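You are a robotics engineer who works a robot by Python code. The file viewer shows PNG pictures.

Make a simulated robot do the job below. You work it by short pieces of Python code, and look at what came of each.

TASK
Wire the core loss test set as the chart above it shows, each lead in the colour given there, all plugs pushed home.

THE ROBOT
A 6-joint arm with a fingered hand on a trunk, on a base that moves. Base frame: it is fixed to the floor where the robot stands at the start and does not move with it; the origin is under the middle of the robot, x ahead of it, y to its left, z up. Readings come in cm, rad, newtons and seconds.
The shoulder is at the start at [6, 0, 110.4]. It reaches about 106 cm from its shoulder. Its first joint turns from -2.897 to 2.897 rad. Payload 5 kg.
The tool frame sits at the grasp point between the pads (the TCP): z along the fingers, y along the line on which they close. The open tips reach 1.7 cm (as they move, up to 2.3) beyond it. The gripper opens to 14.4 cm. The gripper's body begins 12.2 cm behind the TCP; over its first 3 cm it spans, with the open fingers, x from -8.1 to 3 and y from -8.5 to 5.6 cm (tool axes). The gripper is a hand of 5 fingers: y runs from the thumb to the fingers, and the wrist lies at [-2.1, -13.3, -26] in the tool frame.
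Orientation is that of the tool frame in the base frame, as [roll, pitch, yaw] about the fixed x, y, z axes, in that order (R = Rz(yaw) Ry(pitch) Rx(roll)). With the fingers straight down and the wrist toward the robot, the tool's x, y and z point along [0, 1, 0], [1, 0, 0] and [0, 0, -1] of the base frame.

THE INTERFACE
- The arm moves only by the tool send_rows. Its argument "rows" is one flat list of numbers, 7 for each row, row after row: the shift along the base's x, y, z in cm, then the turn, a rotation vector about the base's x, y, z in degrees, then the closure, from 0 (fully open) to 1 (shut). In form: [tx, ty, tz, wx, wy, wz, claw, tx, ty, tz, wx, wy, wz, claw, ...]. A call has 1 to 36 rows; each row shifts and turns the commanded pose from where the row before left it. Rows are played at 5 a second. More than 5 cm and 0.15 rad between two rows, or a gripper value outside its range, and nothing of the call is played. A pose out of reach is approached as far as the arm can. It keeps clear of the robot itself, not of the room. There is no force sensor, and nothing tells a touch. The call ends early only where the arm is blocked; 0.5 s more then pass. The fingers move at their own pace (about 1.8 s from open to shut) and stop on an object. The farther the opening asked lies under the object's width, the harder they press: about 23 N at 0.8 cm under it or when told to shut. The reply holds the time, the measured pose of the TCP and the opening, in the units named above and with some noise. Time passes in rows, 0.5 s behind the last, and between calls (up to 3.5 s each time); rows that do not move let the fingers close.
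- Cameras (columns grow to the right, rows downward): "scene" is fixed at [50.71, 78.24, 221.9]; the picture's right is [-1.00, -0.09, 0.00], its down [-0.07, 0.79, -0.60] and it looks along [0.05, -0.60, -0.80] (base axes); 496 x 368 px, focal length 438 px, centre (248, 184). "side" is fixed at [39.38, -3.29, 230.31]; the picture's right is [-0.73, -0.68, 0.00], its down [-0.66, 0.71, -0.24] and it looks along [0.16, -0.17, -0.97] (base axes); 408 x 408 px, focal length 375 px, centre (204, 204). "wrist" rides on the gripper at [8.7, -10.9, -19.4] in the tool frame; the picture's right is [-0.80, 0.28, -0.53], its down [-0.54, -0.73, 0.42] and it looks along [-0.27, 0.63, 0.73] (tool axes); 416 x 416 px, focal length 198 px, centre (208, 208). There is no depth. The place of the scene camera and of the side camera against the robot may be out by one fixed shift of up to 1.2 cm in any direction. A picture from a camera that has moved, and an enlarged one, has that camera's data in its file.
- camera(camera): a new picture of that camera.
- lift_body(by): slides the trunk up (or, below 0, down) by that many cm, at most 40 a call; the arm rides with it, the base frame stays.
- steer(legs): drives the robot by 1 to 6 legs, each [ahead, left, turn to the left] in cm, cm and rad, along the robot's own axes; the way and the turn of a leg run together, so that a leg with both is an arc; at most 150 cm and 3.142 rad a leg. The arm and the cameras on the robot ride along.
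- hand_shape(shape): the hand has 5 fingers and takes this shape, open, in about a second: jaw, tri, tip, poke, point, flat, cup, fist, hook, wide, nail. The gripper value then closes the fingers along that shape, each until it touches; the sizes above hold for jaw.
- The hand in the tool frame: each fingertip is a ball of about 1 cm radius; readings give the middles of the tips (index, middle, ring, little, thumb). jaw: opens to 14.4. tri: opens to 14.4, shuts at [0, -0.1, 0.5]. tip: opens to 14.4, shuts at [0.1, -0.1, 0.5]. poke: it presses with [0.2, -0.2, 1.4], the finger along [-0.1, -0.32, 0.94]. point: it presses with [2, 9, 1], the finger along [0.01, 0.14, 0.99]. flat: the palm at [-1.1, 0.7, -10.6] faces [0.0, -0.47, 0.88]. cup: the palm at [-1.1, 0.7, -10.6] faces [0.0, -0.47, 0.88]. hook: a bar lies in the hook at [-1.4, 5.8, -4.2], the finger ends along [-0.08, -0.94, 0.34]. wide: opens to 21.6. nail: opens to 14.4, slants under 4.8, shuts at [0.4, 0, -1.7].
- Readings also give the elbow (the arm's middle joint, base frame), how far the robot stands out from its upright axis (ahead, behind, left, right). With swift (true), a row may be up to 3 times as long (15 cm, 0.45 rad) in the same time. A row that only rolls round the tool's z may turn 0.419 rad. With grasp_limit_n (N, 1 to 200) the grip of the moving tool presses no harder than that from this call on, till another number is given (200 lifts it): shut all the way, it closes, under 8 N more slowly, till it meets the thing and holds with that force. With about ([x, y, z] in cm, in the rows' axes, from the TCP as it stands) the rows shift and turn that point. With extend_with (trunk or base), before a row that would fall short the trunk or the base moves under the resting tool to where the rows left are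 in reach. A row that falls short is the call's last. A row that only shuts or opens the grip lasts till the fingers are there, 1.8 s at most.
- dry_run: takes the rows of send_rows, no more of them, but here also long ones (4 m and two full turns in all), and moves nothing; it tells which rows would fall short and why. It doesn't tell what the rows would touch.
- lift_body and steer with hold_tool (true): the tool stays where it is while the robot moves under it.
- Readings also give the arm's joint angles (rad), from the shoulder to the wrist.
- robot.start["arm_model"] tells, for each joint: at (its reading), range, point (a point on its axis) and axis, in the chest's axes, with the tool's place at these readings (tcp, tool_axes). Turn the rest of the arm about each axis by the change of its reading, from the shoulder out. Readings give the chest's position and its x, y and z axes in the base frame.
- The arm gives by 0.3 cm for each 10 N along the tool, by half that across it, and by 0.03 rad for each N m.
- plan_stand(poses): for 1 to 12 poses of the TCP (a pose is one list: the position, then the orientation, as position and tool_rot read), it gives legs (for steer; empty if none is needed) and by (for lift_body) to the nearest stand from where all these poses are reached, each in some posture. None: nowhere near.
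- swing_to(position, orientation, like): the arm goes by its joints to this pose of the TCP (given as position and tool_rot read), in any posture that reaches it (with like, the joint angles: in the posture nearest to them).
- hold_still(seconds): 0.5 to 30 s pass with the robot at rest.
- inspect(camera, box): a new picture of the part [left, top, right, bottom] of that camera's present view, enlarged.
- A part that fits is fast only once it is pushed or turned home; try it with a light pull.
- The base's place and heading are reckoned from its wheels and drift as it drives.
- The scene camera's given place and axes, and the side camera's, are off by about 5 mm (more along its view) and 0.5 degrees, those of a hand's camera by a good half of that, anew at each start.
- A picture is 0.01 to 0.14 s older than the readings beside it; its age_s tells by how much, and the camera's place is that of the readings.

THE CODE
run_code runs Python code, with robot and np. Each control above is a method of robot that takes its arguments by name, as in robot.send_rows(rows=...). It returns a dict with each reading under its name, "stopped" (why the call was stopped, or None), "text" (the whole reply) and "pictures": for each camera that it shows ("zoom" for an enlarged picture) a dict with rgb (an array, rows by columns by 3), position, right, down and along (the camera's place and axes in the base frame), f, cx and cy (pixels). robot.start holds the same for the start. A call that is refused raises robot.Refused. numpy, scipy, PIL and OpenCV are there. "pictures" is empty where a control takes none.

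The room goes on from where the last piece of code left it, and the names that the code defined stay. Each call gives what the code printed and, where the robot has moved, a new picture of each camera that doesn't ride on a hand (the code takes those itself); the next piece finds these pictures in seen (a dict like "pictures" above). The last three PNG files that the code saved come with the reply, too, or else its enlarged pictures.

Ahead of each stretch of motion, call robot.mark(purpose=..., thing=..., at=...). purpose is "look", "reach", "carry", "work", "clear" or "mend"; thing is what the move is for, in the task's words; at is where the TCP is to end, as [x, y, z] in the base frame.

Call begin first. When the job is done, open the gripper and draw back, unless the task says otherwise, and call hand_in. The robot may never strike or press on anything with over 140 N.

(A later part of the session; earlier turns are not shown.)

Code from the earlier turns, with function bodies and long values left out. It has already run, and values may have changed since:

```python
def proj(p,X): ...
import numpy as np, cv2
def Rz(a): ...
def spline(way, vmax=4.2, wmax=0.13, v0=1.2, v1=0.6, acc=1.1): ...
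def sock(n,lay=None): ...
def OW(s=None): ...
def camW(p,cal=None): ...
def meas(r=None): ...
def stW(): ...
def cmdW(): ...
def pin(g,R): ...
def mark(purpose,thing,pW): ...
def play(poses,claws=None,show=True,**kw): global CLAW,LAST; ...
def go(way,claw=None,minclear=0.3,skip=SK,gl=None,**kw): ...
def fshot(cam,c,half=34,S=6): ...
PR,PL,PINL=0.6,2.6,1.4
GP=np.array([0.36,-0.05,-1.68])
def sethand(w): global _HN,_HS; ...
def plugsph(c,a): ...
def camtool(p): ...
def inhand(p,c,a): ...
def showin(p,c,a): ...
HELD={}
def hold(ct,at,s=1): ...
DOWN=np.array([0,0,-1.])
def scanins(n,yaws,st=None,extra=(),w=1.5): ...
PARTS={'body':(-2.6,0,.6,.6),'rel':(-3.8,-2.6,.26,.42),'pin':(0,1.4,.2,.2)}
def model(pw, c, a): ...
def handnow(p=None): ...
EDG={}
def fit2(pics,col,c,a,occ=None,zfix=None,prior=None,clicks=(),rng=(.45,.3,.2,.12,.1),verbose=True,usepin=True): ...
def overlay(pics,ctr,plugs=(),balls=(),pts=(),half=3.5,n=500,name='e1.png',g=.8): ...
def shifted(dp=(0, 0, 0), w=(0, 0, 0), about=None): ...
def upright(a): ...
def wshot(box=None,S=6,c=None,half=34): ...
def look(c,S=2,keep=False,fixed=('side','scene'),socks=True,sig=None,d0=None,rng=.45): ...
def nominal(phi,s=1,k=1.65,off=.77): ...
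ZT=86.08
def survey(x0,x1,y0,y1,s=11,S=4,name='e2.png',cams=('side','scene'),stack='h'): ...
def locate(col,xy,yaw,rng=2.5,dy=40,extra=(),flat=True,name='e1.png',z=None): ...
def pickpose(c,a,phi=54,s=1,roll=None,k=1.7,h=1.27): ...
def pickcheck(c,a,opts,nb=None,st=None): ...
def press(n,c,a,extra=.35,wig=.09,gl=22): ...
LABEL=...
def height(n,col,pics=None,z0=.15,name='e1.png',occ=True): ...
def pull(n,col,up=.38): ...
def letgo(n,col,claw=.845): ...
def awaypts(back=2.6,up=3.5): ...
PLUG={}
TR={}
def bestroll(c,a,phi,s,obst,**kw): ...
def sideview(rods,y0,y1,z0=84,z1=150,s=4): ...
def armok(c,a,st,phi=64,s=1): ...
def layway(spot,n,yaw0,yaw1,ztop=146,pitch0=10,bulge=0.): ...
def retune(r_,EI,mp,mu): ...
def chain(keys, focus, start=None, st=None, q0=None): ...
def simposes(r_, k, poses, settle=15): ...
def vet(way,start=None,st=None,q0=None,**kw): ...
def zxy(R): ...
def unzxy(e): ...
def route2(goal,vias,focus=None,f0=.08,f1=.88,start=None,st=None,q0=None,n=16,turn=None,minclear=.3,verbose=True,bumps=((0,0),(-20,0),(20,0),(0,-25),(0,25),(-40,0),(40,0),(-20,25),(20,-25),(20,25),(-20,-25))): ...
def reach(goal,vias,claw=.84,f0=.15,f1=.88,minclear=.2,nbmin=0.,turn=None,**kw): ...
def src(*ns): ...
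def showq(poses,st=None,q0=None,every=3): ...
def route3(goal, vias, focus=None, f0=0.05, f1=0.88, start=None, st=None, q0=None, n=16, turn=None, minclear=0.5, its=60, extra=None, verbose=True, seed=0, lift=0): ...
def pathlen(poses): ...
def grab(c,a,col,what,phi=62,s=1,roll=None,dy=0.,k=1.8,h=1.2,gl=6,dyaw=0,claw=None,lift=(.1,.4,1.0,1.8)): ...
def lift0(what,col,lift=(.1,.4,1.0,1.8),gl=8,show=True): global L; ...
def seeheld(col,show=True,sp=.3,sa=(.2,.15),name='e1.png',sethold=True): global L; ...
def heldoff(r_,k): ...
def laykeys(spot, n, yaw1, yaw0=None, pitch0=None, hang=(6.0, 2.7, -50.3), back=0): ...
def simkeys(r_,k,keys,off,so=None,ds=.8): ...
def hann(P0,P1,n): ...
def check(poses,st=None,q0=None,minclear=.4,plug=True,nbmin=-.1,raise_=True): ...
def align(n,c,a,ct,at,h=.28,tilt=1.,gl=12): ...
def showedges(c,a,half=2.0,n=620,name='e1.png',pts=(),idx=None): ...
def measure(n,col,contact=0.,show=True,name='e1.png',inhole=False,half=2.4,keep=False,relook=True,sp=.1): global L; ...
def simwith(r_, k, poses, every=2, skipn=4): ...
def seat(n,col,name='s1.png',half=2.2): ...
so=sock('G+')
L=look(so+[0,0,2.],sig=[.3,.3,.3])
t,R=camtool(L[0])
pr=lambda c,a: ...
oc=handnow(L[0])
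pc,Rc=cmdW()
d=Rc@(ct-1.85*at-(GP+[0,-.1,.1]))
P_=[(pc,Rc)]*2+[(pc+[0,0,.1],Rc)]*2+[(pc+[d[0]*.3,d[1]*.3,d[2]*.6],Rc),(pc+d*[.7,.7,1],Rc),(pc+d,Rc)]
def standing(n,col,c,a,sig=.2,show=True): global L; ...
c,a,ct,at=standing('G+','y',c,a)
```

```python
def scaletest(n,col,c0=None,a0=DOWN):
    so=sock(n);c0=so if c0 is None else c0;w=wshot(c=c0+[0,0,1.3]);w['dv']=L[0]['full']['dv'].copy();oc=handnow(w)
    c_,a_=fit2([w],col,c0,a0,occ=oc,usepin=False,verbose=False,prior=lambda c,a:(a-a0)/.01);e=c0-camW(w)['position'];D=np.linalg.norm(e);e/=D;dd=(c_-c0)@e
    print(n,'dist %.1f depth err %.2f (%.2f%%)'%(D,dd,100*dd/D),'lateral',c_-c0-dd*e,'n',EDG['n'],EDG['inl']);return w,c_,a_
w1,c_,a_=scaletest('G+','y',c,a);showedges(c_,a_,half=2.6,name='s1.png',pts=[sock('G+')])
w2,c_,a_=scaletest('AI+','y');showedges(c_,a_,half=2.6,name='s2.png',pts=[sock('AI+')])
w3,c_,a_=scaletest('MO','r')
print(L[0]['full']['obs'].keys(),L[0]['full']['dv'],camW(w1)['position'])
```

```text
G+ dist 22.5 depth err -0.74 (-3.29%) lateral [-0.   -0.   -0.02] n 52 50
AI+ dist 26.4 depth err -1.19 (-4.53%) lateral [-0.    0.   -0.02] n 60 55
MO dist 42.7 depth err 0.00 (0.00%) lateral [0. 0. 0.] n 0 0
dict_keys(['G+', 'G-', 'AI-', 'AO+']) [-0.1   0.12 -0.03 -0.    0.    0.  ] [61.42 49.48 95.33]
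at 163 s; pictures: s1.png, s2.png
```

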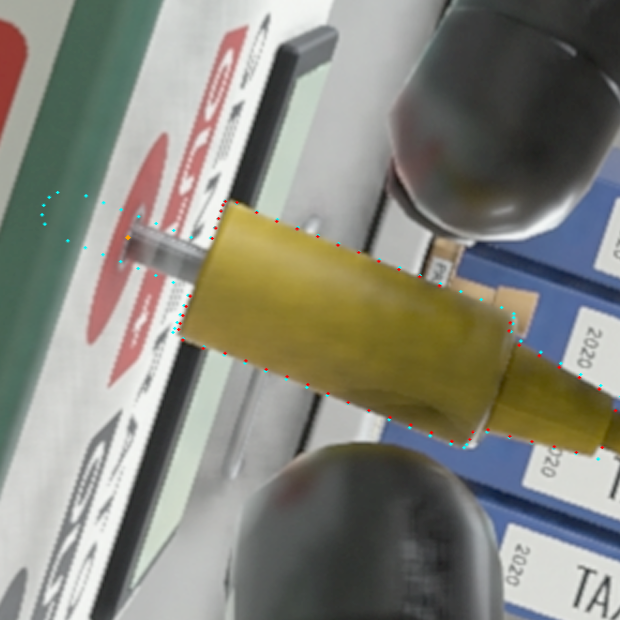

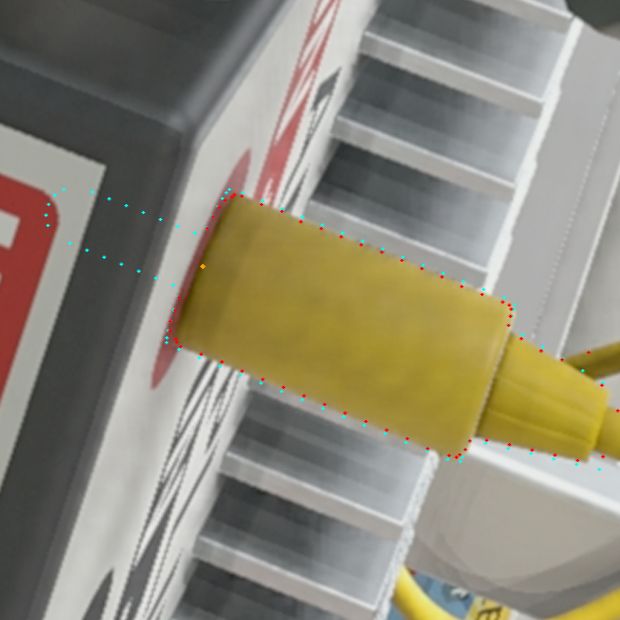

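```python
def dimtest(w,col,c0,a0):
    pw=camW(w);e=c0-pw['position'];e/=np.linalg.norm(e)
    c_,a_=fit2([w],col,c0,a0,occ=handnow(w) if w['cam']=='wrist' else None,usepin=False,verbose=False,prior=lambda c,a:np.r_[(a-a0)/.01,(c-c0)@e/.001])
    keep,tgt,n2,sc,X,wt=EDG['obs'][0];X2,N,K=model(pw,c_,a_);r=((tgt-proj(pw,X[keep]))*n2[keep]).sum(1)/sc[keep];t=(X[keep]-c_)@a_;K=K[keep] if len(K)==len(X) else None;na=N[keep]@a_
    rad=np.linalg.norm((X[keep]-c_)-t[:,None]*a_,axis=1)
    for nm,m in (('side',(np.abs(na)<.1)&(rad>.55)),('front',(na>.7)),('back',(na<-.7)),('boot',(rad<.5))):
        if m.any():print('  ',nm,m.sum(),'%.3f +- %.3f'%(np.median(r[m]),r[m].std()),end='')
    print()
dimtest(w1,'y',c,a);dimtest(w2,'y',sock('AI+'),DOWN)
for cam in ('side','scene'):
    for n,col in (('AI+','y'),('MO','r')):print(cam,n,end='');dimtest(fshot(cam,sock(n)+[0,0,1.3]),col,sock(n),DOWN)
    for col,xy,yw in (('b',[62.5,42],56),('r',[48,41],95)):
        cc,aa=locate(col,np.array(xy),yw,name=None);print(cam,col,end='');dimtest(fshot(cam,cc),col,cc,aa)
```

```text
side 26 0.005 +- 0.011   front 12 0.016 +- 0.014   back 5 0.048 +- 0.008   boot 12 -0.003 +- 0.041
   side 28 -0.000 +- 0.005   front 12 0.051 +- 0.026   back 8 0.050 +- 0.018   boot 11 -0.002 +- 0.049
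side AI+   side 32 0.026 +- 0.022
side MO   side 22 0.032 +- 0.040
plug c [63.53 42.92 86.68] yaw 54.7 pitch 0.0 n [77, 0] inl 77 tip sd [0.02 0.02 0.03] ang sd [0.36 0.56]
side b   side 28 0.003 +- 0.010   front 10 0.008 +- 0.004   back 6 0.031 +- 0.041   boot 12 -0.014 +- 0.025
plug c [49.56 42.78 86.68] yaw 101.6 pitch -0.1 n [0, 72] inl 72 tip sd [0.02 0.02 0.03] ang sd [0.37 0.56]
side r
scene AI+   side 28 -0.004 +- 0.020   boot 5 0.029 +- 0.025
scene MO   side 28 0.004 +- 0.043   boot 5 -0.024 +- 0.055
plug c [63.53 42.92 86.68] yaw 54.7 pitch 0.0 n [77, 0] inl 77 tip sd [0.02 0.02 0.03] ang sd [0.36 0.56]
scene b
plug c [49.56 42.78 86.68] yaw 101.6 pitch -0.1 n [0, 72] inl 72 tip sd [0.02 0.02 0.03] ang sd [0.37 0.56]
scene r   side 28 -0.001 +- 0.003   front 10 0.015 +- 0.004   back 6 0.016 +- 0.011   boot 10 -0.010 +- 0.013
at 163 s; pictures: 912_zoom.png, 913_zoom.png, 914_zoom.png
```

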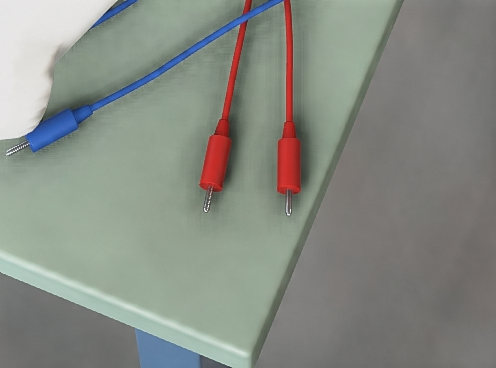

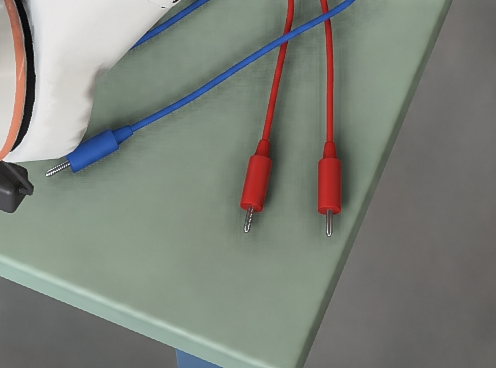

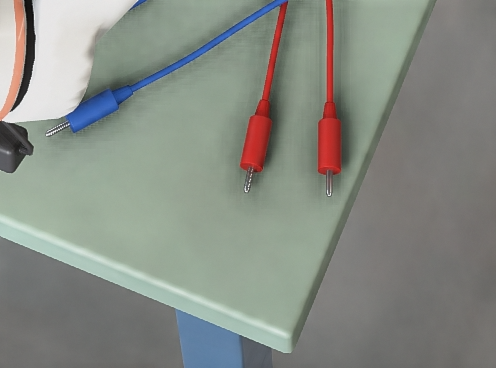

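```python
print(PL,PR)
PL=2.68;PARTS['body']=(-PL,0,.6,.6)
def bootres(w,col,c0,a0):
    pw=camW(w);e=c0-pw['position'];e/=np.linalg.norm(e)
    c_,a_=fit2([w],col,c0,a0,occ=handnow(w),usepin=False,verbose=False,prior=lambda c,a:np.r_[(a-a0)/.01,(c-c0)@e/.001])
    keep,tgt,n2,sc,X,wt=EDG['obs'][0];r=((tgt-proj(pw,X[keep]))*n2[keep]).sum(1)/sc[keep];t=(X[keep]-c_)@a_;rad=np.linalg.norm((X[keep]-c_)-t[:,None]*a_,axis=1);m=rad<.5
    print(np.round(t[m],2),np.round(rad[m]+r[m],2),'c',c_-c0)
bootres(w1,'y',c,a);bootres(w2,'y',sock('AI+'),DOWN)
```

```text
2.6 0.6
[-3.7  -3.51 -3.32 -3.13 -2.94 -2.75 -3.7  -3.51 -3.32 -3.13 -2.94 -2.75] [0.27 0.29 0.32 0.34 0.37 0.36 0.28 0.31 0.34 0.36 0.39 0.29] c [-0.   -0.   -0.01]
[-3.7  -3.32 -3.13 -2.94 -2.75 -3.7  -3.51 -3.32 -3.13 -2.94 -2.75] [0.27 0.38 0.35 0.38 0.41 0.27 0.3  0.33 0.35 0.38 0.41] c [-0. -0.  0.]
at 163 s; pictures: none, as the robot has not moved
```

```python
PARTS['rel']=(-3.8,-PL,.26,.42)
c,a,ct,at=standing('G+','y',c,a,show=False)
mark('mend','yellow plug in GENERATOR OUT +',cmdW()[0]);play([cmdW()],1.0,grasp_limit_n=8)
c,a,ct,at=standing('G+','y',c,a)
```

```text
sockets 4 / 4 dvW [-0.14  0.09 -0.03] [-0.09  0.03  0.01] med 0.3
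n [54, 35, 0] gap 0.67 lean [ 3.76 -2.99] dw [ 0.05 -0.01  0.01]
in hand: front [ 2.26 -0.13 -0.95] phi 68.7 side 0.8 grip at -2.04 offset [ 0.   -0.11 -0.  ]
t 164.7 pinch [83.71 45.08 94.79] err [ 0.01 -0.03 -0.04] [-0.08 -0.03 -0.13] w 0.68 tips [0.55, 1.16, -1.66] [0.28, -1.73, -1.77] q [-0.62  1.17  0.98  1.82 -0.97 -2.16] z 116.67
sockets 4 / 4 dvW [-0.02  0.14 -0.02] [-0.09  0.03  0.04] med 0.3
n [47, 19, 0] gap 0.69 lean [ 5.32 -0.69] dw [-0.25  0.04  0.04]
in hand: front [ 2.19 -0.06 -0.75] phi 68.5 side -1.9 grip at -2.05 offset [-0.07  0.05  0.18]
at 165 s; pictures: scene, side, e1.png
```

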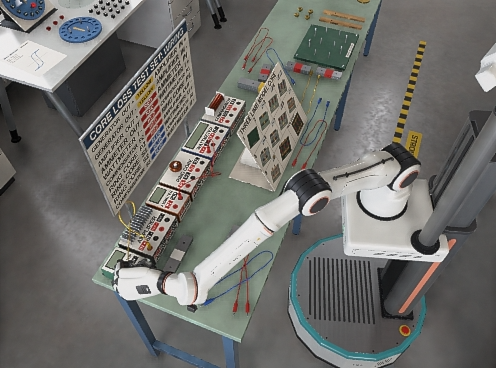

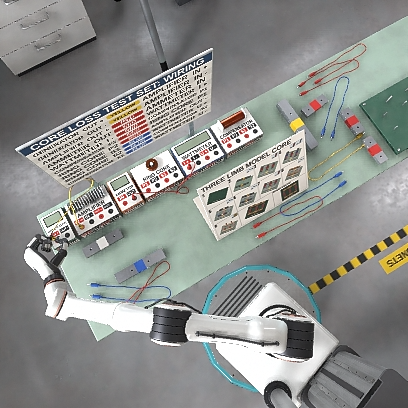

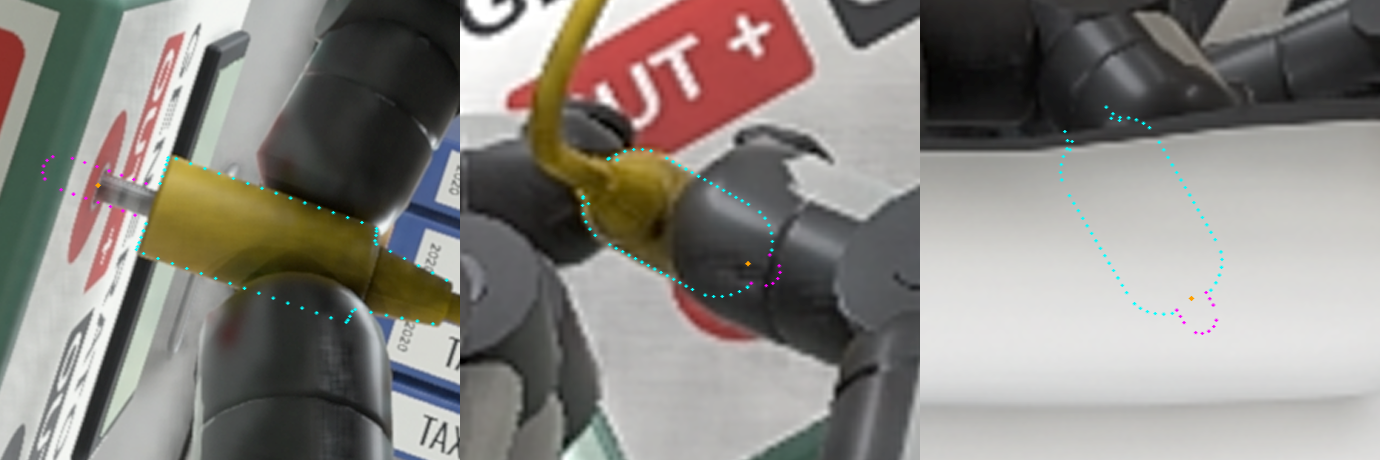

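```python
lib='''
PL=2.68;PARTS['body']=(-PL,0,.6,.6);PARTS['rel']=(-3.8,-PL,.26,.42)
def standing(n,col,c,a,sig=.2,show=True):
    global L
    so=sock(n);L=look(c-1.*a,sig=[sig]*3);pr=lambda c,a:(c+a*(c[2]-so[2])-so)[:2]/.05;oc=handnow(L[0]);oc[:,3]-=.1
    c,a=fit2(L,col,c,a,occ=oc,prior=pr,usepin=False,wfree=(.06,.2),verbose=False);print('n',[len(o[0]) for o in EDG['obs']],'gap %.2f'%(c[2]-so[2]),'lean',np.degrees(-a[:2]),'dw',EDG['dw']);ct,at=showin(L[0],c,a)
    if show:overlay(L,c-1.*a,[(c,a)],pts=[so],half=2.8,n=460)
    return c,a,ct,at
def straighten(n,c,a,ct,at,k=1.,gl=12,down=.0):
    # turn the hand about the hole, so that the plug keeps its place in the pinch
    so=sock(n);pc,Rc=cmdW();piv=pc+Rc@(ct+(c[2]-so[2]+.2)*at);w=upright(a)*k;m=max(1,int(np.ceil(np.linalg.norm(w)/.05)))
    P=[shifted([0,0,-down*(i+1)/m],w*(i+1)/m,piv) for i in range(m)];sethand(1.);check(P,plug=False,minclear=.1,nbmin=-.7)
    mark('work','plug into '+LABEL[n],P[-1][0]);return play(P,1.0,grasp_limit_n=gl)
def push(n,D,wig=.06,gl=18,d=(0,0)):
    m=max(2,int(np.ceil(D/.28)));d=np.array(d,float)
    P=[shifted(np.r_[d*min(1,(i+1)/2)+wig*np.array([np.cos(i*2.2),np.sin(i*2.2)])*(i>=m-3),-D*(i+1)/m]) for i in range(m)]+[shifted(np.r_[d,-D])]
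    mark('work','plug into '+LABEL[n],P[-1][0]);return play(P,1.0,grasp_limit_n=gl)
'''
open('lib30.py','w').write(lib);exec(lib)
straighten('G+',c,a,ct,at)
c,a,ct,at=standing('G+','y',sock('G+')+[0,0,.68],DOWN)
```

```text
n 2 lim 0.87 man 6.9 jump 0.07 clear 4.6 cam-table@1 seated 5.9 plug 9.0
t 165.6 pinch [83.48 45.12 94.8 ] err [ 0.05 -0.02 -0.04] [ 0.44  0.19 -0.1 ] w 0.64 tips [0.55, 1.16, -1.66] [0.31, -1.66, -1.75] q [-0.64  1.18  1.01  1.71 -1.05 -2.01] z 116.67
sockets 1 / 1 dvW [0.03 0.2  0.01] [ 0.   -0.    0.02] med 0.1
n [45, 23, 0] gap 0.69 lean [0.33 1.35] dw [-0.1  0.   0. ]
in hand: front [ 2.26 -0.19 -0.92] phi 67.8 side -3.3 grip at -2.05 offset [ 0.   -0.02 -0.01]
at 166 s; pictures: scene, side, e1.png
```

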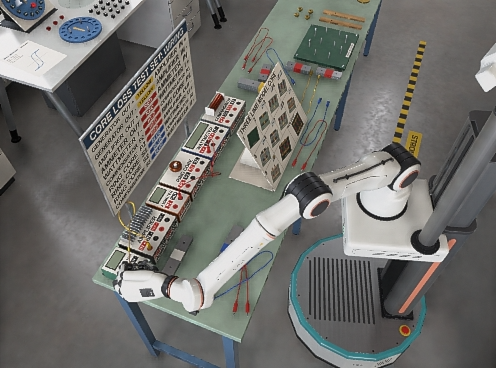

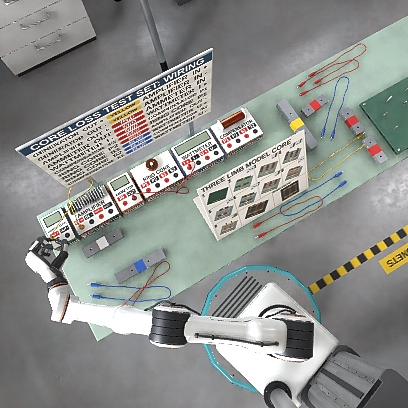

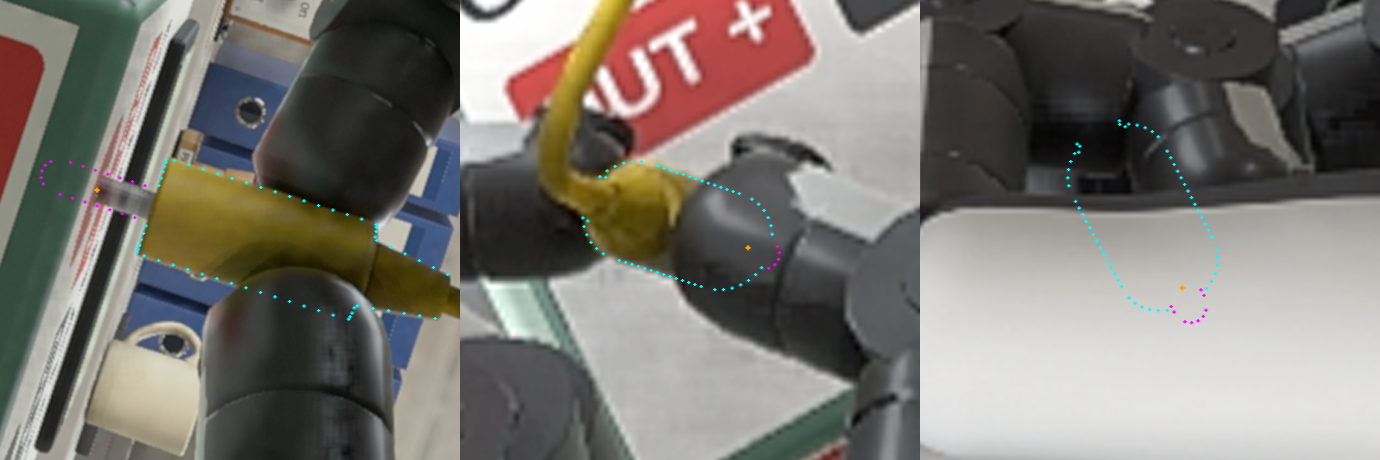

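```python
push('G+',1.1,gl=20,d=(0,-.05))
c,a,ct,at=standing('G+','y',sock('G+')+[0,0,.05],DOWN)
```

```text
t 166.9 pinch [83.62 45.12 94.28] err [0.19 0.04 0.54] [ 0.51 -0.13  0.07] w 0.61 tips [0.55, 1.16, -1.66] [0.06, -1.54, -1.85] q [-0.64  1.2   0.99  1.71 -1.05 -2.  ] z 116.85
no sockets seen
n [44, 8, 0] gap -0.18 lean [1.61 3.66] dw [-0.12  0.24  0.04]
in hand: front [ 2.03 -0.21 -0.92] phi 67.3 side -5.9 grip at -1.84 offset [-0.02  0.03  0.06]
at 167 s; pictures: scene, side, e1.png
```

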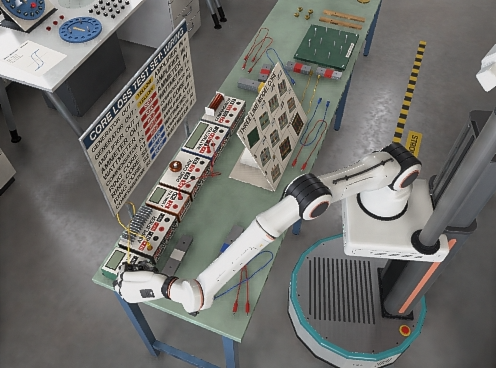

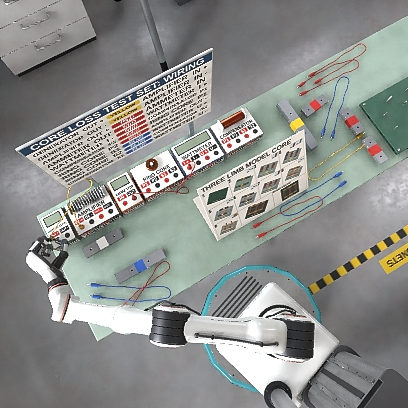

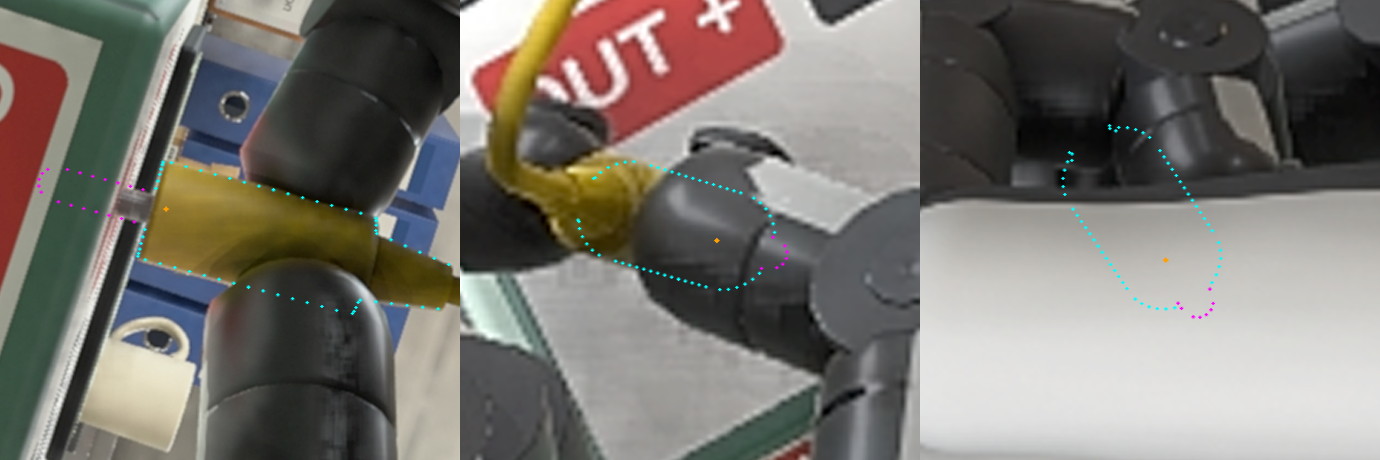

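```python
lib='''
def standing(n,col,c,a,sig=.15,show=True,usemeas=False,relook=True):
    global L
    so=sock(n)
    if relook:
        d0=None
        if usemeas:d0=OW()[0].T@(meas()[0]-cmdW()[0])
        L=look(c-1.*a,sig=[sig]*3,d0=d0)
        if usemeas and 'dv' not in L[0]:L[0]['dv']=np.r_[d0,0,0,0]
        L[0]['dv0']=L[0].get('dv',np.zeros(6)).copy()
    L[0]['dv']=L[0]['dv0'].copy();ns=len(L[0].get('full',{}).get('obs',{}))
    pr=lambda c,a:(c+a*(c[2]-so[2])-so)[:2]/.05;oc=handnow(L[0]);oc[:,3]-=.1
    c,a=fit2(L,col,c,a,occ=oc,prior=pr,usepin=False,wfree=(.05 if ns>=2 else .15,.2),verbose=False);print('n',[len(o[0]) for o in EDG['obs']],'gap %.2f'%(c[2]-so[2]),'lean',np.degrees(-a[:2]),'dw',EDG['dw']);ct,at=showin(L[0],c,a)
    if show:overlay(L,c-1.*a,[(c,a)],pts=[so],half=2.8,n=460)
    return c,a,ct,at
'''
open('lib31.py','w').write(lib);exec(lib)
a_=np.array([-.08,-.03,-1.]);a_/=np.linalg.norm(a_)
c,a,ct,at=standing('G+','y',sock('G+')+[0.03,0,.4],a_,usemeas=True)
```

```text
no sockets seen
n [42, 21, 0] gap 0.47 lean [1.52 3.66] dw [-0.15  0.28  0.16]
in hand: front [ 2.07 -0.26 -1.01] phi 67.3 side -5.8 grip at -1.85 offset [ 0.02 -0.03 -0.04]
at 167 s; pictures: e1.png
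```

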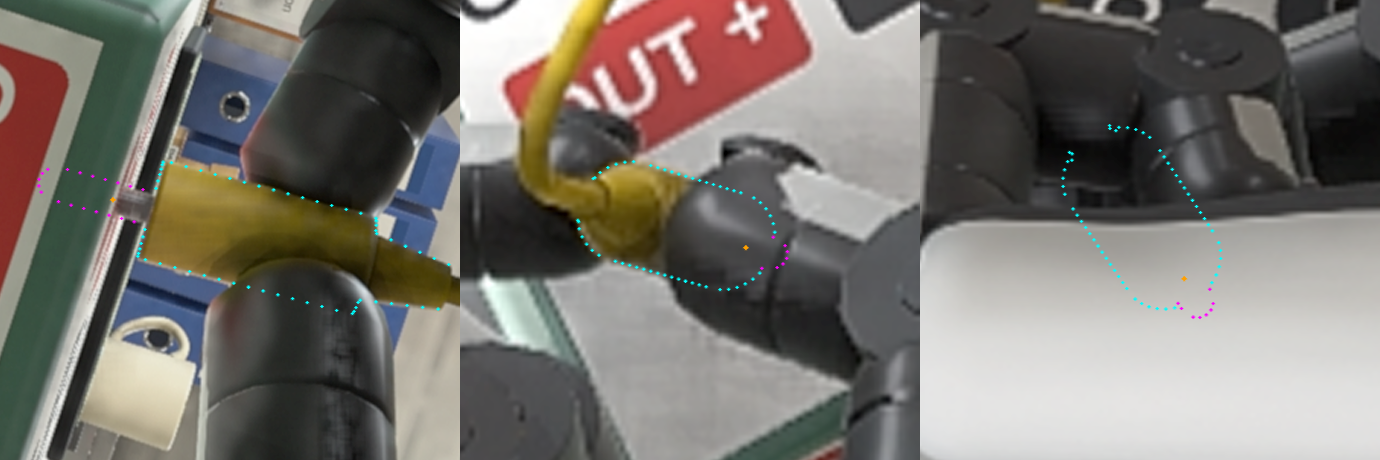

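```python
d=np.array([-.10,-.24])
P_=[shifted(np.r_[d*.6,.15]),shifted(np.r_[d,.1]),shifted(np.r_[d+[.06,-.03],0]),shifted(np.r_[d+[-.06,0],0]),shifted(np.r_[d,0])]
mark('work','plug into '+LABEL['G+'],P_[-1][0]);play(P_,1.0,grasp_limit_n=20)
c,a,ct,at=standing('G+','y',sock('G+')+[0.,0,.1],DOWN,usemeas=True)
```

```text
t 167.9 pinch [83.38 45.13 93.98] err [0.05 0.28 0.24] [ 0.4  -0.01 -0.01] w 0.55 tips [0.55, 1.16, -1.66] [0.28, -1.49, -1.89] q [-0.64  1.2   1.    1.7  -1.05 -1.99] z 116.81
no sockets seen
n [44, 22, 0] gap 0.01 lean [-0.34  0.29] dw [-0.14  0.12  0.08]
in hand: front [ 2.12 -0.03 -0.88] phi 68.0 side -2.0 grip at -1.93 offset [-0.03  0.08  0.07]
at 168 s; pictures: scene, side, e1.png
```

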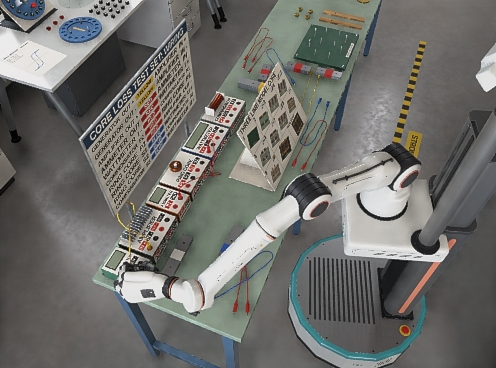

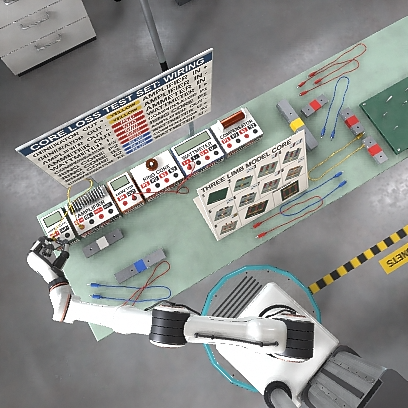

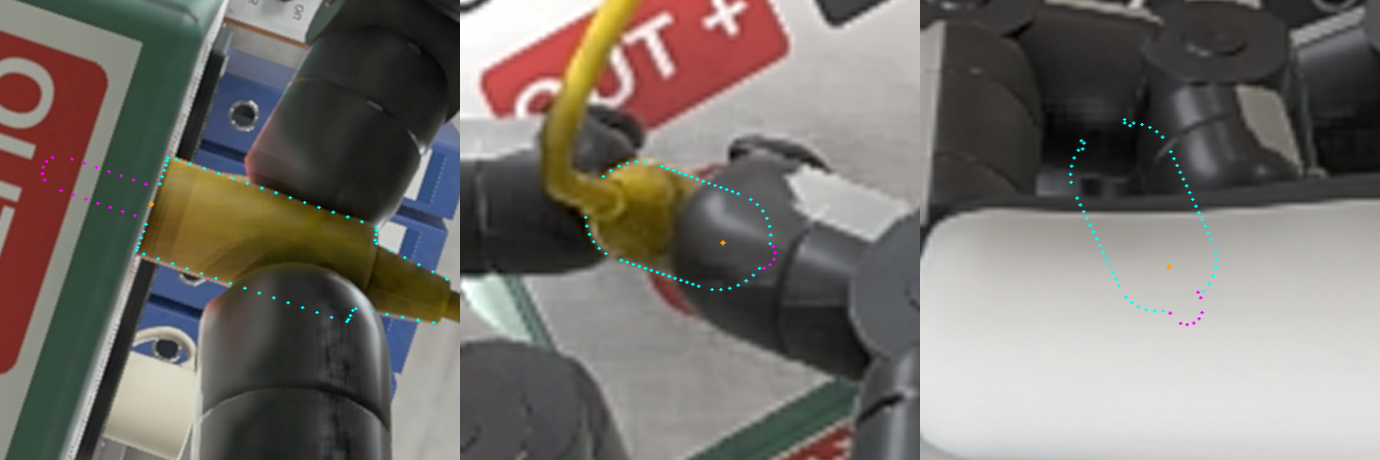

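```python
_=pull('G+','y',up=.55)
c,a,ct,at=standing('G+','y',sock('G+')+[0.,0,.05],DOWN,usemeas=True)
P=survey(43,75,5,52,s=14,cams=('scene','side'),stack='h')
```

```text
t 169.0 pinch [83.28 45.01 94.14] err [-0.05  0.16 -0.15] [ 0.31  0.15 -0.03] w 0.61 tips [0.33, 1.32, -1.48] [0.36, -1.62, -1.8] q [-0.64  1.19  1.01  1.7  -1.05 -2.  ] z 116.76
G+ gap -0.12 sd 0.10 lean [ 0.42 -0.5 ] n [23, 0]
no sockets seen
n [47, 25, 0] gap 0.05 lean [-1.53 -0.88] dw [-0.04  0.18  0.08]
in hand: front [ 2.24 -0.01 -0.86] phi 67.8 side -0.4 grip at -2.05 offset [-0.02  0.05  0.05]
at 169 s; pictures: scene, side, e1.png, e2.png
```

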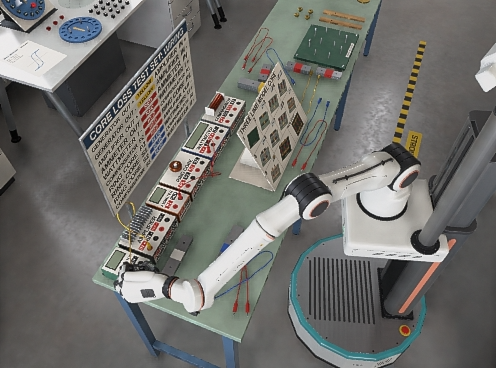

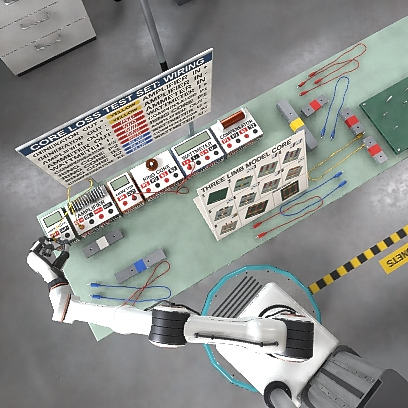

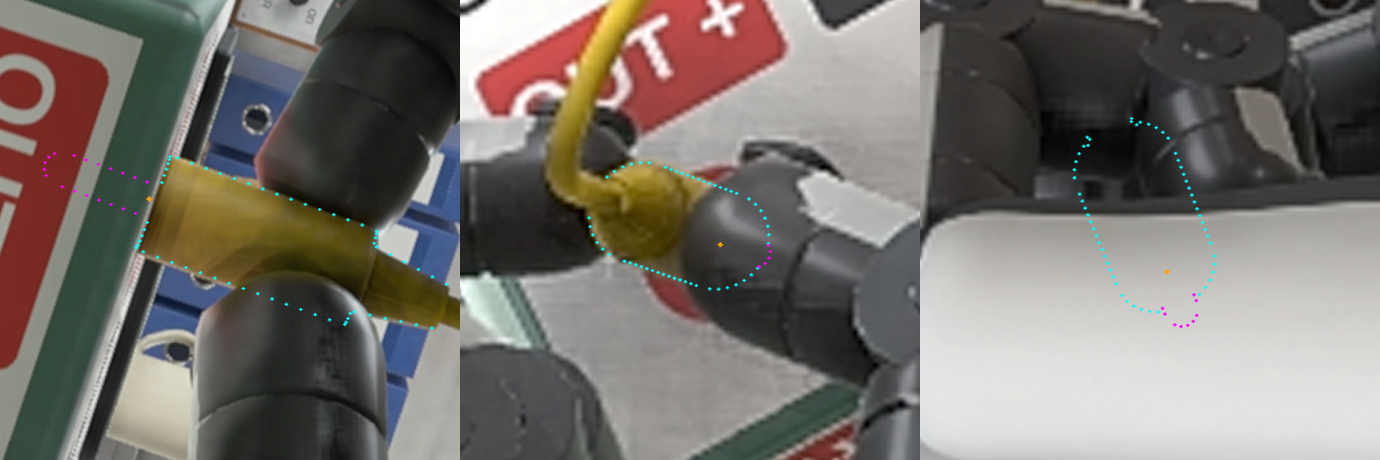

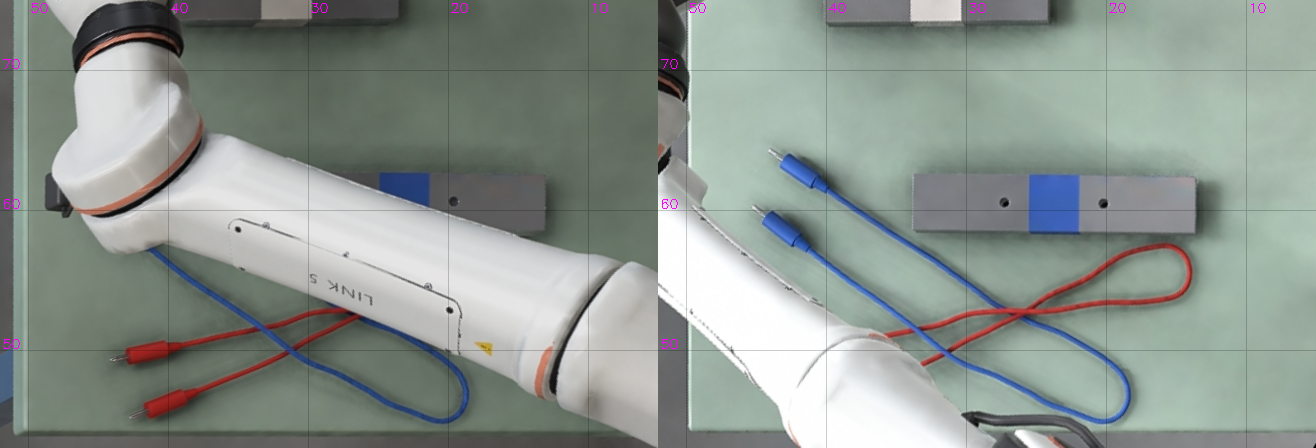

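```python
H0=dict(HELD);hd=stW()[2]
stR=(15,-65,hd,118)
for phi in (60,67):
    nominal(phi,1,1.8)
    for n,ex in (('CP1',()),('CP1',('CS1',)),('CP2',('CS1','CS2','CP1'))):
        print('phi',phi,n,ex);scanins(n,[220,230,240,250,260],st=stR,extra=ex,w=1.)
HELD.update(H0)
```

```text
phi 60 CP1 ()
220 lim 0.89 man 11 clear -0.1 fore-card arm -0.1 nb 14.6 index
230 lim 1.05 man 11 clear 2.1 fore-card arm 2.1 nb 15.3 index
240 lim 1.05 man 9 clear 1.4 thumb-coil arm 3.4 nb 16.0 index
250 lim 0.94 man 8 clear 0.9 thumb-coil arm 3.6 nb 16.7 index
260 lim 0.75 man 5 clear -0.1 thumb-coil arm 2.3 nb 17.0 index
phi 60 CP1 ('CS1',)
220 lim 0.89 man 11 clear -0.1 fore-card arm -0.1 nb -0.4 thumb
230 lim 1.05 man 11 clear 2.1 fore-card arm 2.1 nb -0.0 thumb
240 lim 1.05 man 9 clear 1.4 thumb-coil arm 3.4 nb 0.1 thumb
250 lim 0.94 man 8 clear 0.9 thumb-coil arm 3.6 nb 0.9 thumb
260 lim 0.75 man 5 clear -0.1 thumb-coil arm 2.3 nb 1.3 palm
phi 60 CP2 ('CS1', 'CS2', 'CP1')
220 lim 0.87 man 11 clear 2.5 palm-card arm 3.2 nb -0.4 thumb
230 lim 1.03 man 11 clear 2.1 thumb-coil arm 5.0 nb -0.0 thumb
240 lim 1.07 man 10 clear 1.4 thumb-coil arm 6.0 nb 0.1 thumb
250 lim 0.95 man 8 clear 0.9 thumb-coil arm 6.0 nb 0.8 curl
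260 lim 0.74 man 5 clear -0.1 thumb-coil arm 4.8 nb 0.6 curl
phi 67 CP1 ()
220 lim 0.86 man 11 clear 0.3 fore-card arm 0.3 nb 14.6 index
230 lim 1.02 man 11 clear 2.0 fore-card arm 2.0 nb 15.3 index
240 lim 1.03 man 10 clear 1.5 thumb-coil arm 3.2 nb 16.0 index
250 lim 0.91 man 8 clear 0.9 thumb-coil arm 3.5 nb 16.7 index
260 lim 0.75 man 5 clear -0.1 thumb-coil arm 2.4 nb 17.0 index
phi 67 CP1 ('CS1',)
220 lim 0.86 man 11 clear 0.3 fore-card arm 0.3 nb -0.9 thumb
230 lim 1.02 man 11 clear 2.0 fore-card arm 2.0 nb -0.5 thumb
240 lim 1.03 man 10 clear 1.5 thumb-coil arm 3.2 nb -0.6 thumb
250 lim 0.91 man 8 clear 0.9 thumb-coil arm 3.5 nb 0.3 thumb
260 lim 0.75 man 5 clear -0.1 thumb-coil arm 2.4 nb 0.8 palm
phi 67 CP2 ('CS1', 'CS2', 'CP1')
220 lim 0.84 man 12 clear 1.7 cam-yel arm 2.1 nb -0.9 thumb
230 lim 1.00 man 11 clear 1.5 cam-yel arm 5.2 nb -0.5 thumb
240 lim 1.04 man 10 clear 1.5 thumb-coil arm 6.2 nb -0.6 thumb
250 lim 0.92 man 8 clear 0.9 thumb-coil arm 6.2 nb 0.3 thumb
260 lim 0.69 man 5 clear -0.1 thumb-coil arm 5.1 nb 0.2 curl
at 169 s; pictures: none, as the robot has not moved
```

```python
H0=dict(HELD)
for st in (stW(),(19,4,hd,118)):
  for phi in (60,68):
    nominal(phi,1,1.8)
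    for n,ex in (('WI-',()),('WU-',('WI-',))):
        print(np.round(st),'phi',phi,n,ex);scanins(n,[72,78,84,90,96],st=st,extra=ex,w=1.)
HELD.update(H0)
```

```text
[ 11.  -9.   0. 117.] phi 60 WI- ()
72 lim 0.68 man 10 clear 1.6 cam-inst arm 7.5 nb 0.8 curl
78 lim 0.81 man 11 clear 3.2 cam-inst arm 7.2 nb 0.6 curl
84 lim 0.94 man 11 clear 3.5 palm-inst arm 5.6 nb 0.5 curl
90 lim 0.84 man 10 clear 3.5 palm-inst arm 4.0 nb 0.4 curl
96 lim 0.76 man 10 clear 2.3 wrist-card arm 2.3 nb 0.4 curl
[ 11.  -9.   0. 117.] phi 60 WU- ('WI-',)
72 lim 0.82 man 10 clear 1.1 fore-card arm 1.1 nb 1.1 thumb
78 lim 0.96 man 10 clear 0.2 fore-card arm 0.2 nb 1.5 palm
84 lim 0.88 man 10 clear -0.4 fore-card arm -0.4 nb 1.0 palm
90 lim 0.79 man 10 clear -1.6 fore-card arm -1.6 nb 0.6 palm
96 lim 0.71 man 9 clear -3.4 wrist-card arm -3.4 nb 0.1 palm
[ 11.  -9.   0. 117.] phi 68 WI- ()
72 lim 0.68 man 10 clear -0.4 cam-inst arm 6.8 nb 0.4 curl
78 lim 0.81 man 11 clear 2.0 cam-inst arm 7.1 nb 0.2 curl
84 lim 0.95 man 11 clear 2.4 palm-inst arm 6.6 nb -0.0 curl
90 lim 0.88 man 11 clear 2.4 palm-inst arm 5.0 nb -0.1 curl
96 lim 0.78 man 11 clear 2.4 palm-inst arm 3.3 nb -0.1 curl
[ 11.  -9.   0. 117.] phi 68 WU- ('WI-',)
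72 lim 0.82 man 11 clear -0.4 cam-inst arm 1.8 nb -0.2 thumb
78 lim 0.96 man 11 clear 1.4 fore-card arm 1.4 nb 0.3 palm
84 lim 0.92 man 11 clear 0.8 fore-card arm 0.8 nb 0.1 palm
90 lim 0.82 man 11 clear -0.8 wrist-card arm -0.8 nb -0.0 palm
96 lim 0.73 man 11 clear -2.8 wrist-card arm -2.8 nb -0.6 palm
[ 19.   4.   0. 118.] phi 60 WI- ()
72 lim 0.75 man 11 clear 1.6 cam-inst arm 8.8 nb 0.8 curl
78 lim 0.66 man 11 clear 3.2 cam-inst arm 7.2 nb 0.6 curl
84 lim 0.58 man 10 clear 3.5 palm-inst arm 5.6 nb 0.5 curl
90 lim 0.51 man 10 clear 3.5 palm-inst arm 4.0 nb 0.4 curl
96 lim 0.44 man 10 clear 2.3 wrist-card arm 2.3 nb 0.4 curl
[ 19.   4.   0. 118.] phi 60 WU- ('WI-',)
72 lim 0.75 man 10 clear 1.6 cam-inst arm 3.0 nb 1.1 thumb
78 lim 0.67 man 10 clear 1.7 fore-card arm 1.7 nb 1.5 palm
84 lim 0.60 man 10 clear 0.4 fore-card arm 0.4 nb 1.0 palm
90 lim 0.53 man 9 clear -1.4 wrist-card arm -1.4 nb 0.6 palm
96 lim 0.47 man 9 clear -3.4 wrist-card arm -3.4 nb 0.1 palm
[ 19.   4.   0. 118.] phi 68 WI- ()
72 lim 0.79 man 12 clear -0.4 cam-inst arm 6.8 nb 0.4 curl
78 lim 0.70 man 12 clear 2.0 cam-inst arm 7.1 nb 0.2 curl
84 lim 0.61 man 12 clear 2.4 palm-inst arm 6.6 nb -0.0 curl
90 lim 0.53 man 11 clear 2.4 palm-inst arm 5.0 nb -0.1 curl
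96 lim 0.46 man 11 clear 2.4 palm-inst arm 3.3 nb -0.1 curl
[ 19.   4.   0. 118.] phi 68 WU- ('WI-',)
72 lim 0.79 man 11 clear -0.4 cam-inst arm 4.0 nb -0.2 thumb
78 lim 0.70 man 11 clear 2.0 cam-inst arm 3.1 nb 0.3 palm
84 lim 0.62 man 11 clear 1.4 wrist-card arm 1.4 nb 0.1 palm
90 lim 0.54 man 11 clear -0.8 wrist-card arm -0.8 nb -0.0 palm
96 lim 0.48 man 11 clear -2.8 wrist-card arm -2.8 nb -0.6 palm
at 169 s; pictures: none, as the robot has not moved
```

```python
src('trace')
PLUG['R1b']=locate('r',np.array([46.,40.3]),112,rng=2,name='s1.png');PLUG['R1a']=locate('r',np.array([49.8,41.5]),100,rng=2,name=None);PLUG['B1a']=locate('b',np.array([62.7,41.9]),55,rng=2,name=None);PLUG['B1b']=locate('b',np.array([58.6,43.2]),52,rng=2,name=None)
cR,aR=PLUG['R1b'];sethand(2.2)
ob=np.vstack([plugsph(*PLUG[k]) for k in ('R1a','B1a','B1b')])
for phi in (56,60):
    print(phi,bestroll(cR,aR,phi,1,ob));pickcheck(cR,aR,[(1,phi)])
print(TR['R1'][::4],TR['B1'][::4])
```

```text
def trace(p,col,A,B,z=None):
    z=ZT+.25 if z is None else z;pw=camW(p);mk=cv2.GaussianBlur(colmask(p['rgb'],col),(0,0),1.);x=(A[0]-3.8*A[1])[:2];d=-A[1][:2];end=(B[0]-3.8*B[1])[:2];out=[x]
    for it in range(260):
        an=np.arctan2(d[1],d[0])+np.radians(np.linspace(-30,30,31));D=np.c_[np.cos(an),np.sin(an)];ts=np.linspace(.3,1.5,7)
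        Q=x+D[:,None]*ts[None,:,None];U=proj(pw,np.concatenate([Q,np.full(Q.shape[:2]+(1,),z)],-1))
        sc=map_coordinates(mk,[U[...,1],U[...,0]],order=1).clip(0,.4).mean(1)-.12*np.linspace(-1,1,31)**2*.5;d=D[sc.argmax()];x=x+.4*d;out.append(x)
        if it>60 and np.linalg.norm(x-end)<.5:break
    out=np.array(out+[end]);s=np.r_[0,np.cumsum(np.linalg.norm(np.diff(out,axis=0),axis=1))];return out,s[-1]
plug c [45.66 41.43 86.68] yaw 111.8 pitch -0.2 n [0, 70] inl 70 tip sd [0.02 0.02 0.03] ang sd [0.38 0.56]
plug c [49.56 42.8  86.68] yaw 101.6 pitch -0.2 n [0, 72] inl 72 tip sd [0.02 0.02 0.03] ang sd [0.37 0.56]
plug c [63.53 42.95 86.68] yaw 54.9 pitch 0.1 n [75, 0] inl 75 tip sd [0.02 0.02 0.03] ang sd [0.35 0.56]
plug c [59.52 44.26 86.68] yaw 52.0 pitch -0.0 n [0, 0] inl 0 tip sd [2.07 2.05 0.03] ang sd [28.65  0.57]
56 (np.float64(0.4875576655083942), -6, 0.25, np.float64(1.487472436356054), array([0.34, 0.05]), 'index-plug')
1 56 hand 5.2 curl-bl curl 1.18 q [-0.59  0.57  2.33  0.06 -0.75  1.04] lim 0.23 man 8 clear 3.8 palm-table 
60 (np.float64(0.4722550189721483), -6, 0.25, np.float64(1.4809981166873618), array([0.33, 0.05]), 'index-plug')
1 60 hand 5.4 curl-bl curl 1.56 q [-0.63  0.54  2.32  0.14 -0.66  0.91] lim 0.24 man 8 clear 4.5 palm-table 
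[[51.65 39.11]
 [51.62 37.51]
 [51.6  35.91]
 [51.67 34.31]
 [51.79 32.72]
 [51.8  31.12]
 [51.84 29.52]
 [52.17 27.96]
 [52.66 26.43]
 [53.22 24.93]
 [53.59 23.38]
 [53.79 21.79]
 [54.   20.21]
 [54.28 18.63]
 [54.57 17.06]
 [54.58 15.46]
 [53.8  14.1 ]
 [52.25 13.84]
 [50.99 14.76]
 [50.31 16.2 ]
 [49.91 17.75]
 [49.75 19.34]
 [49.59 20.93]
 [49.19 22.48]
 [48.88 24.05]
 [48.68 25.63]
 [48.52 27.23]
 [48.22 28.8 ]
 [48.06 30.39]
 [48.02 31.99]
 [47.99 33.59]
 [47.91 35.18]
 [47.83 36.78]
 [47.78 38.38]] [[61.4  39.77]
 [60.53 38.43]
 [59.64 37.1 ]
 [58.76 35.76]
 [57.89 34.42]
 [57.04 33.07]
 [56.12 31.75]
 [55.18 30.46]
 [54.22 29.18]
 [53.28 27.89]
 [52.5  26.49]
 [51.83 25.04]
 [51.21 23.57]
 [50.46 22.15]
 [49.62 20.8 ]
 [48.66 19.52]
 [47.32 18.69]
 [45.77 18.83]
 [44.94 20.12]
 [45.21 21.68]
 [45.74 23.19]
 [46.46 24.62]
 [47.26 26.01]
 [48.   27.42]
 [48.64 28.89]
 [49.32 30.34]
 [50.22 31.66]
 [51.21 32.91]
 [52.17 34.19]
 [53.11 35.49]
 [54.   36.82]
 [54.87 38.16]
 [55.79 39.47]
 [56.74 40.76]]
at 169 s; pictures: s1.png
```

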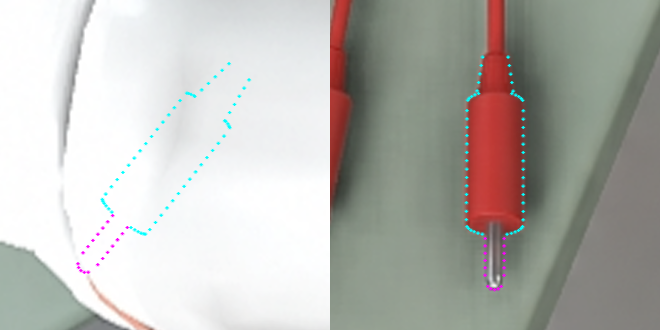

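```python
def pickgoal(c,a,phi,s=1,roll=None,dy=0.,k=1.8,h=1.2,dyaw=0,up=2.6):
    g,R=pickpose(c,Rz(np.radians(dyaw))@a,phi,s,roll,k=k,h=h);g=np.r_[(c-k*a+dy*np.cross([0,0,1.],a))[:2],g[2]];return pin(g+[0,0,up],R),g,R
goal,g_,R_=pickgoal(cR,aR,55,1,-5,dy=.2,h=1.3)
sethand(2.2)
way=route3(goal,awaypts()+[[68,45,101],[50,40.5,95]],f0=.14,f1=.88,its=80,minclear=1.5)
poses=spline([cmdW()]+way,v0=.8);i=check(poses,plug=False,nbmin=0)
letgo('G+','y')
mark('reach','red lead plug',pin(g_,R_)[0]);go(way,claw=.845,minclear=1.5,v0=.8)
_=height('G+','y')
L=look(cR-1.3*aR);c1,a1=fit2(L,'r',cR,aR,occ=handnow(L[0]),zfix=ZT+.6)
overlay(L,c1-1.3*a1,[(c1,a1)],half=4,n=400,name='e2.png')
```

```text
turn -29 [ -6. -29. -12.   7.  -1.   3.   5.   3.  18.] cost 33.9 n 22 lim 0.19 man 6.7 jump 0.23 clear (np.float64(5.1), 'cam', 'table', 0) q [-0.6   0.5   2.38  0.08 -0.78  1.03]
n 22 lim 0.19 man 6.7 jump 0.23 clear 4.9 cam-table@0 seated 6.6 plug 9.0
n 22 lim 0.19 clear (np.float64(4.8), 'cam', 'table', 0)
t 175.7 pinch [46.03 39.73 89.84] err [-0.11  0.05 -0.14] [ 0.12 -0.01 -0.04] w 2.31 tips [0.42, 2.18, -1.6] [0.31, -2.2, -1.77] q [-0.59  0.51  2.38  0.08 -0.79  1.04] z 116.84
G+ gap 0.00 sd 0.03 lean [-0.54 -1.37] n [54, 54]
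sockets 3 / 3 dvW [-0.06  0.02 -0.01] [0.05 0.08 0.07] med 1.0
plug c [45.62 41.44 86.74] yaw 112.8 pitch 1.1 n [21, 59, 70] inl 143 tip sd [0.01 0.01 0.02] ang sd [0.26 0.42]
at 176 s; pictures: scene, side, e1.png, e2.png
```

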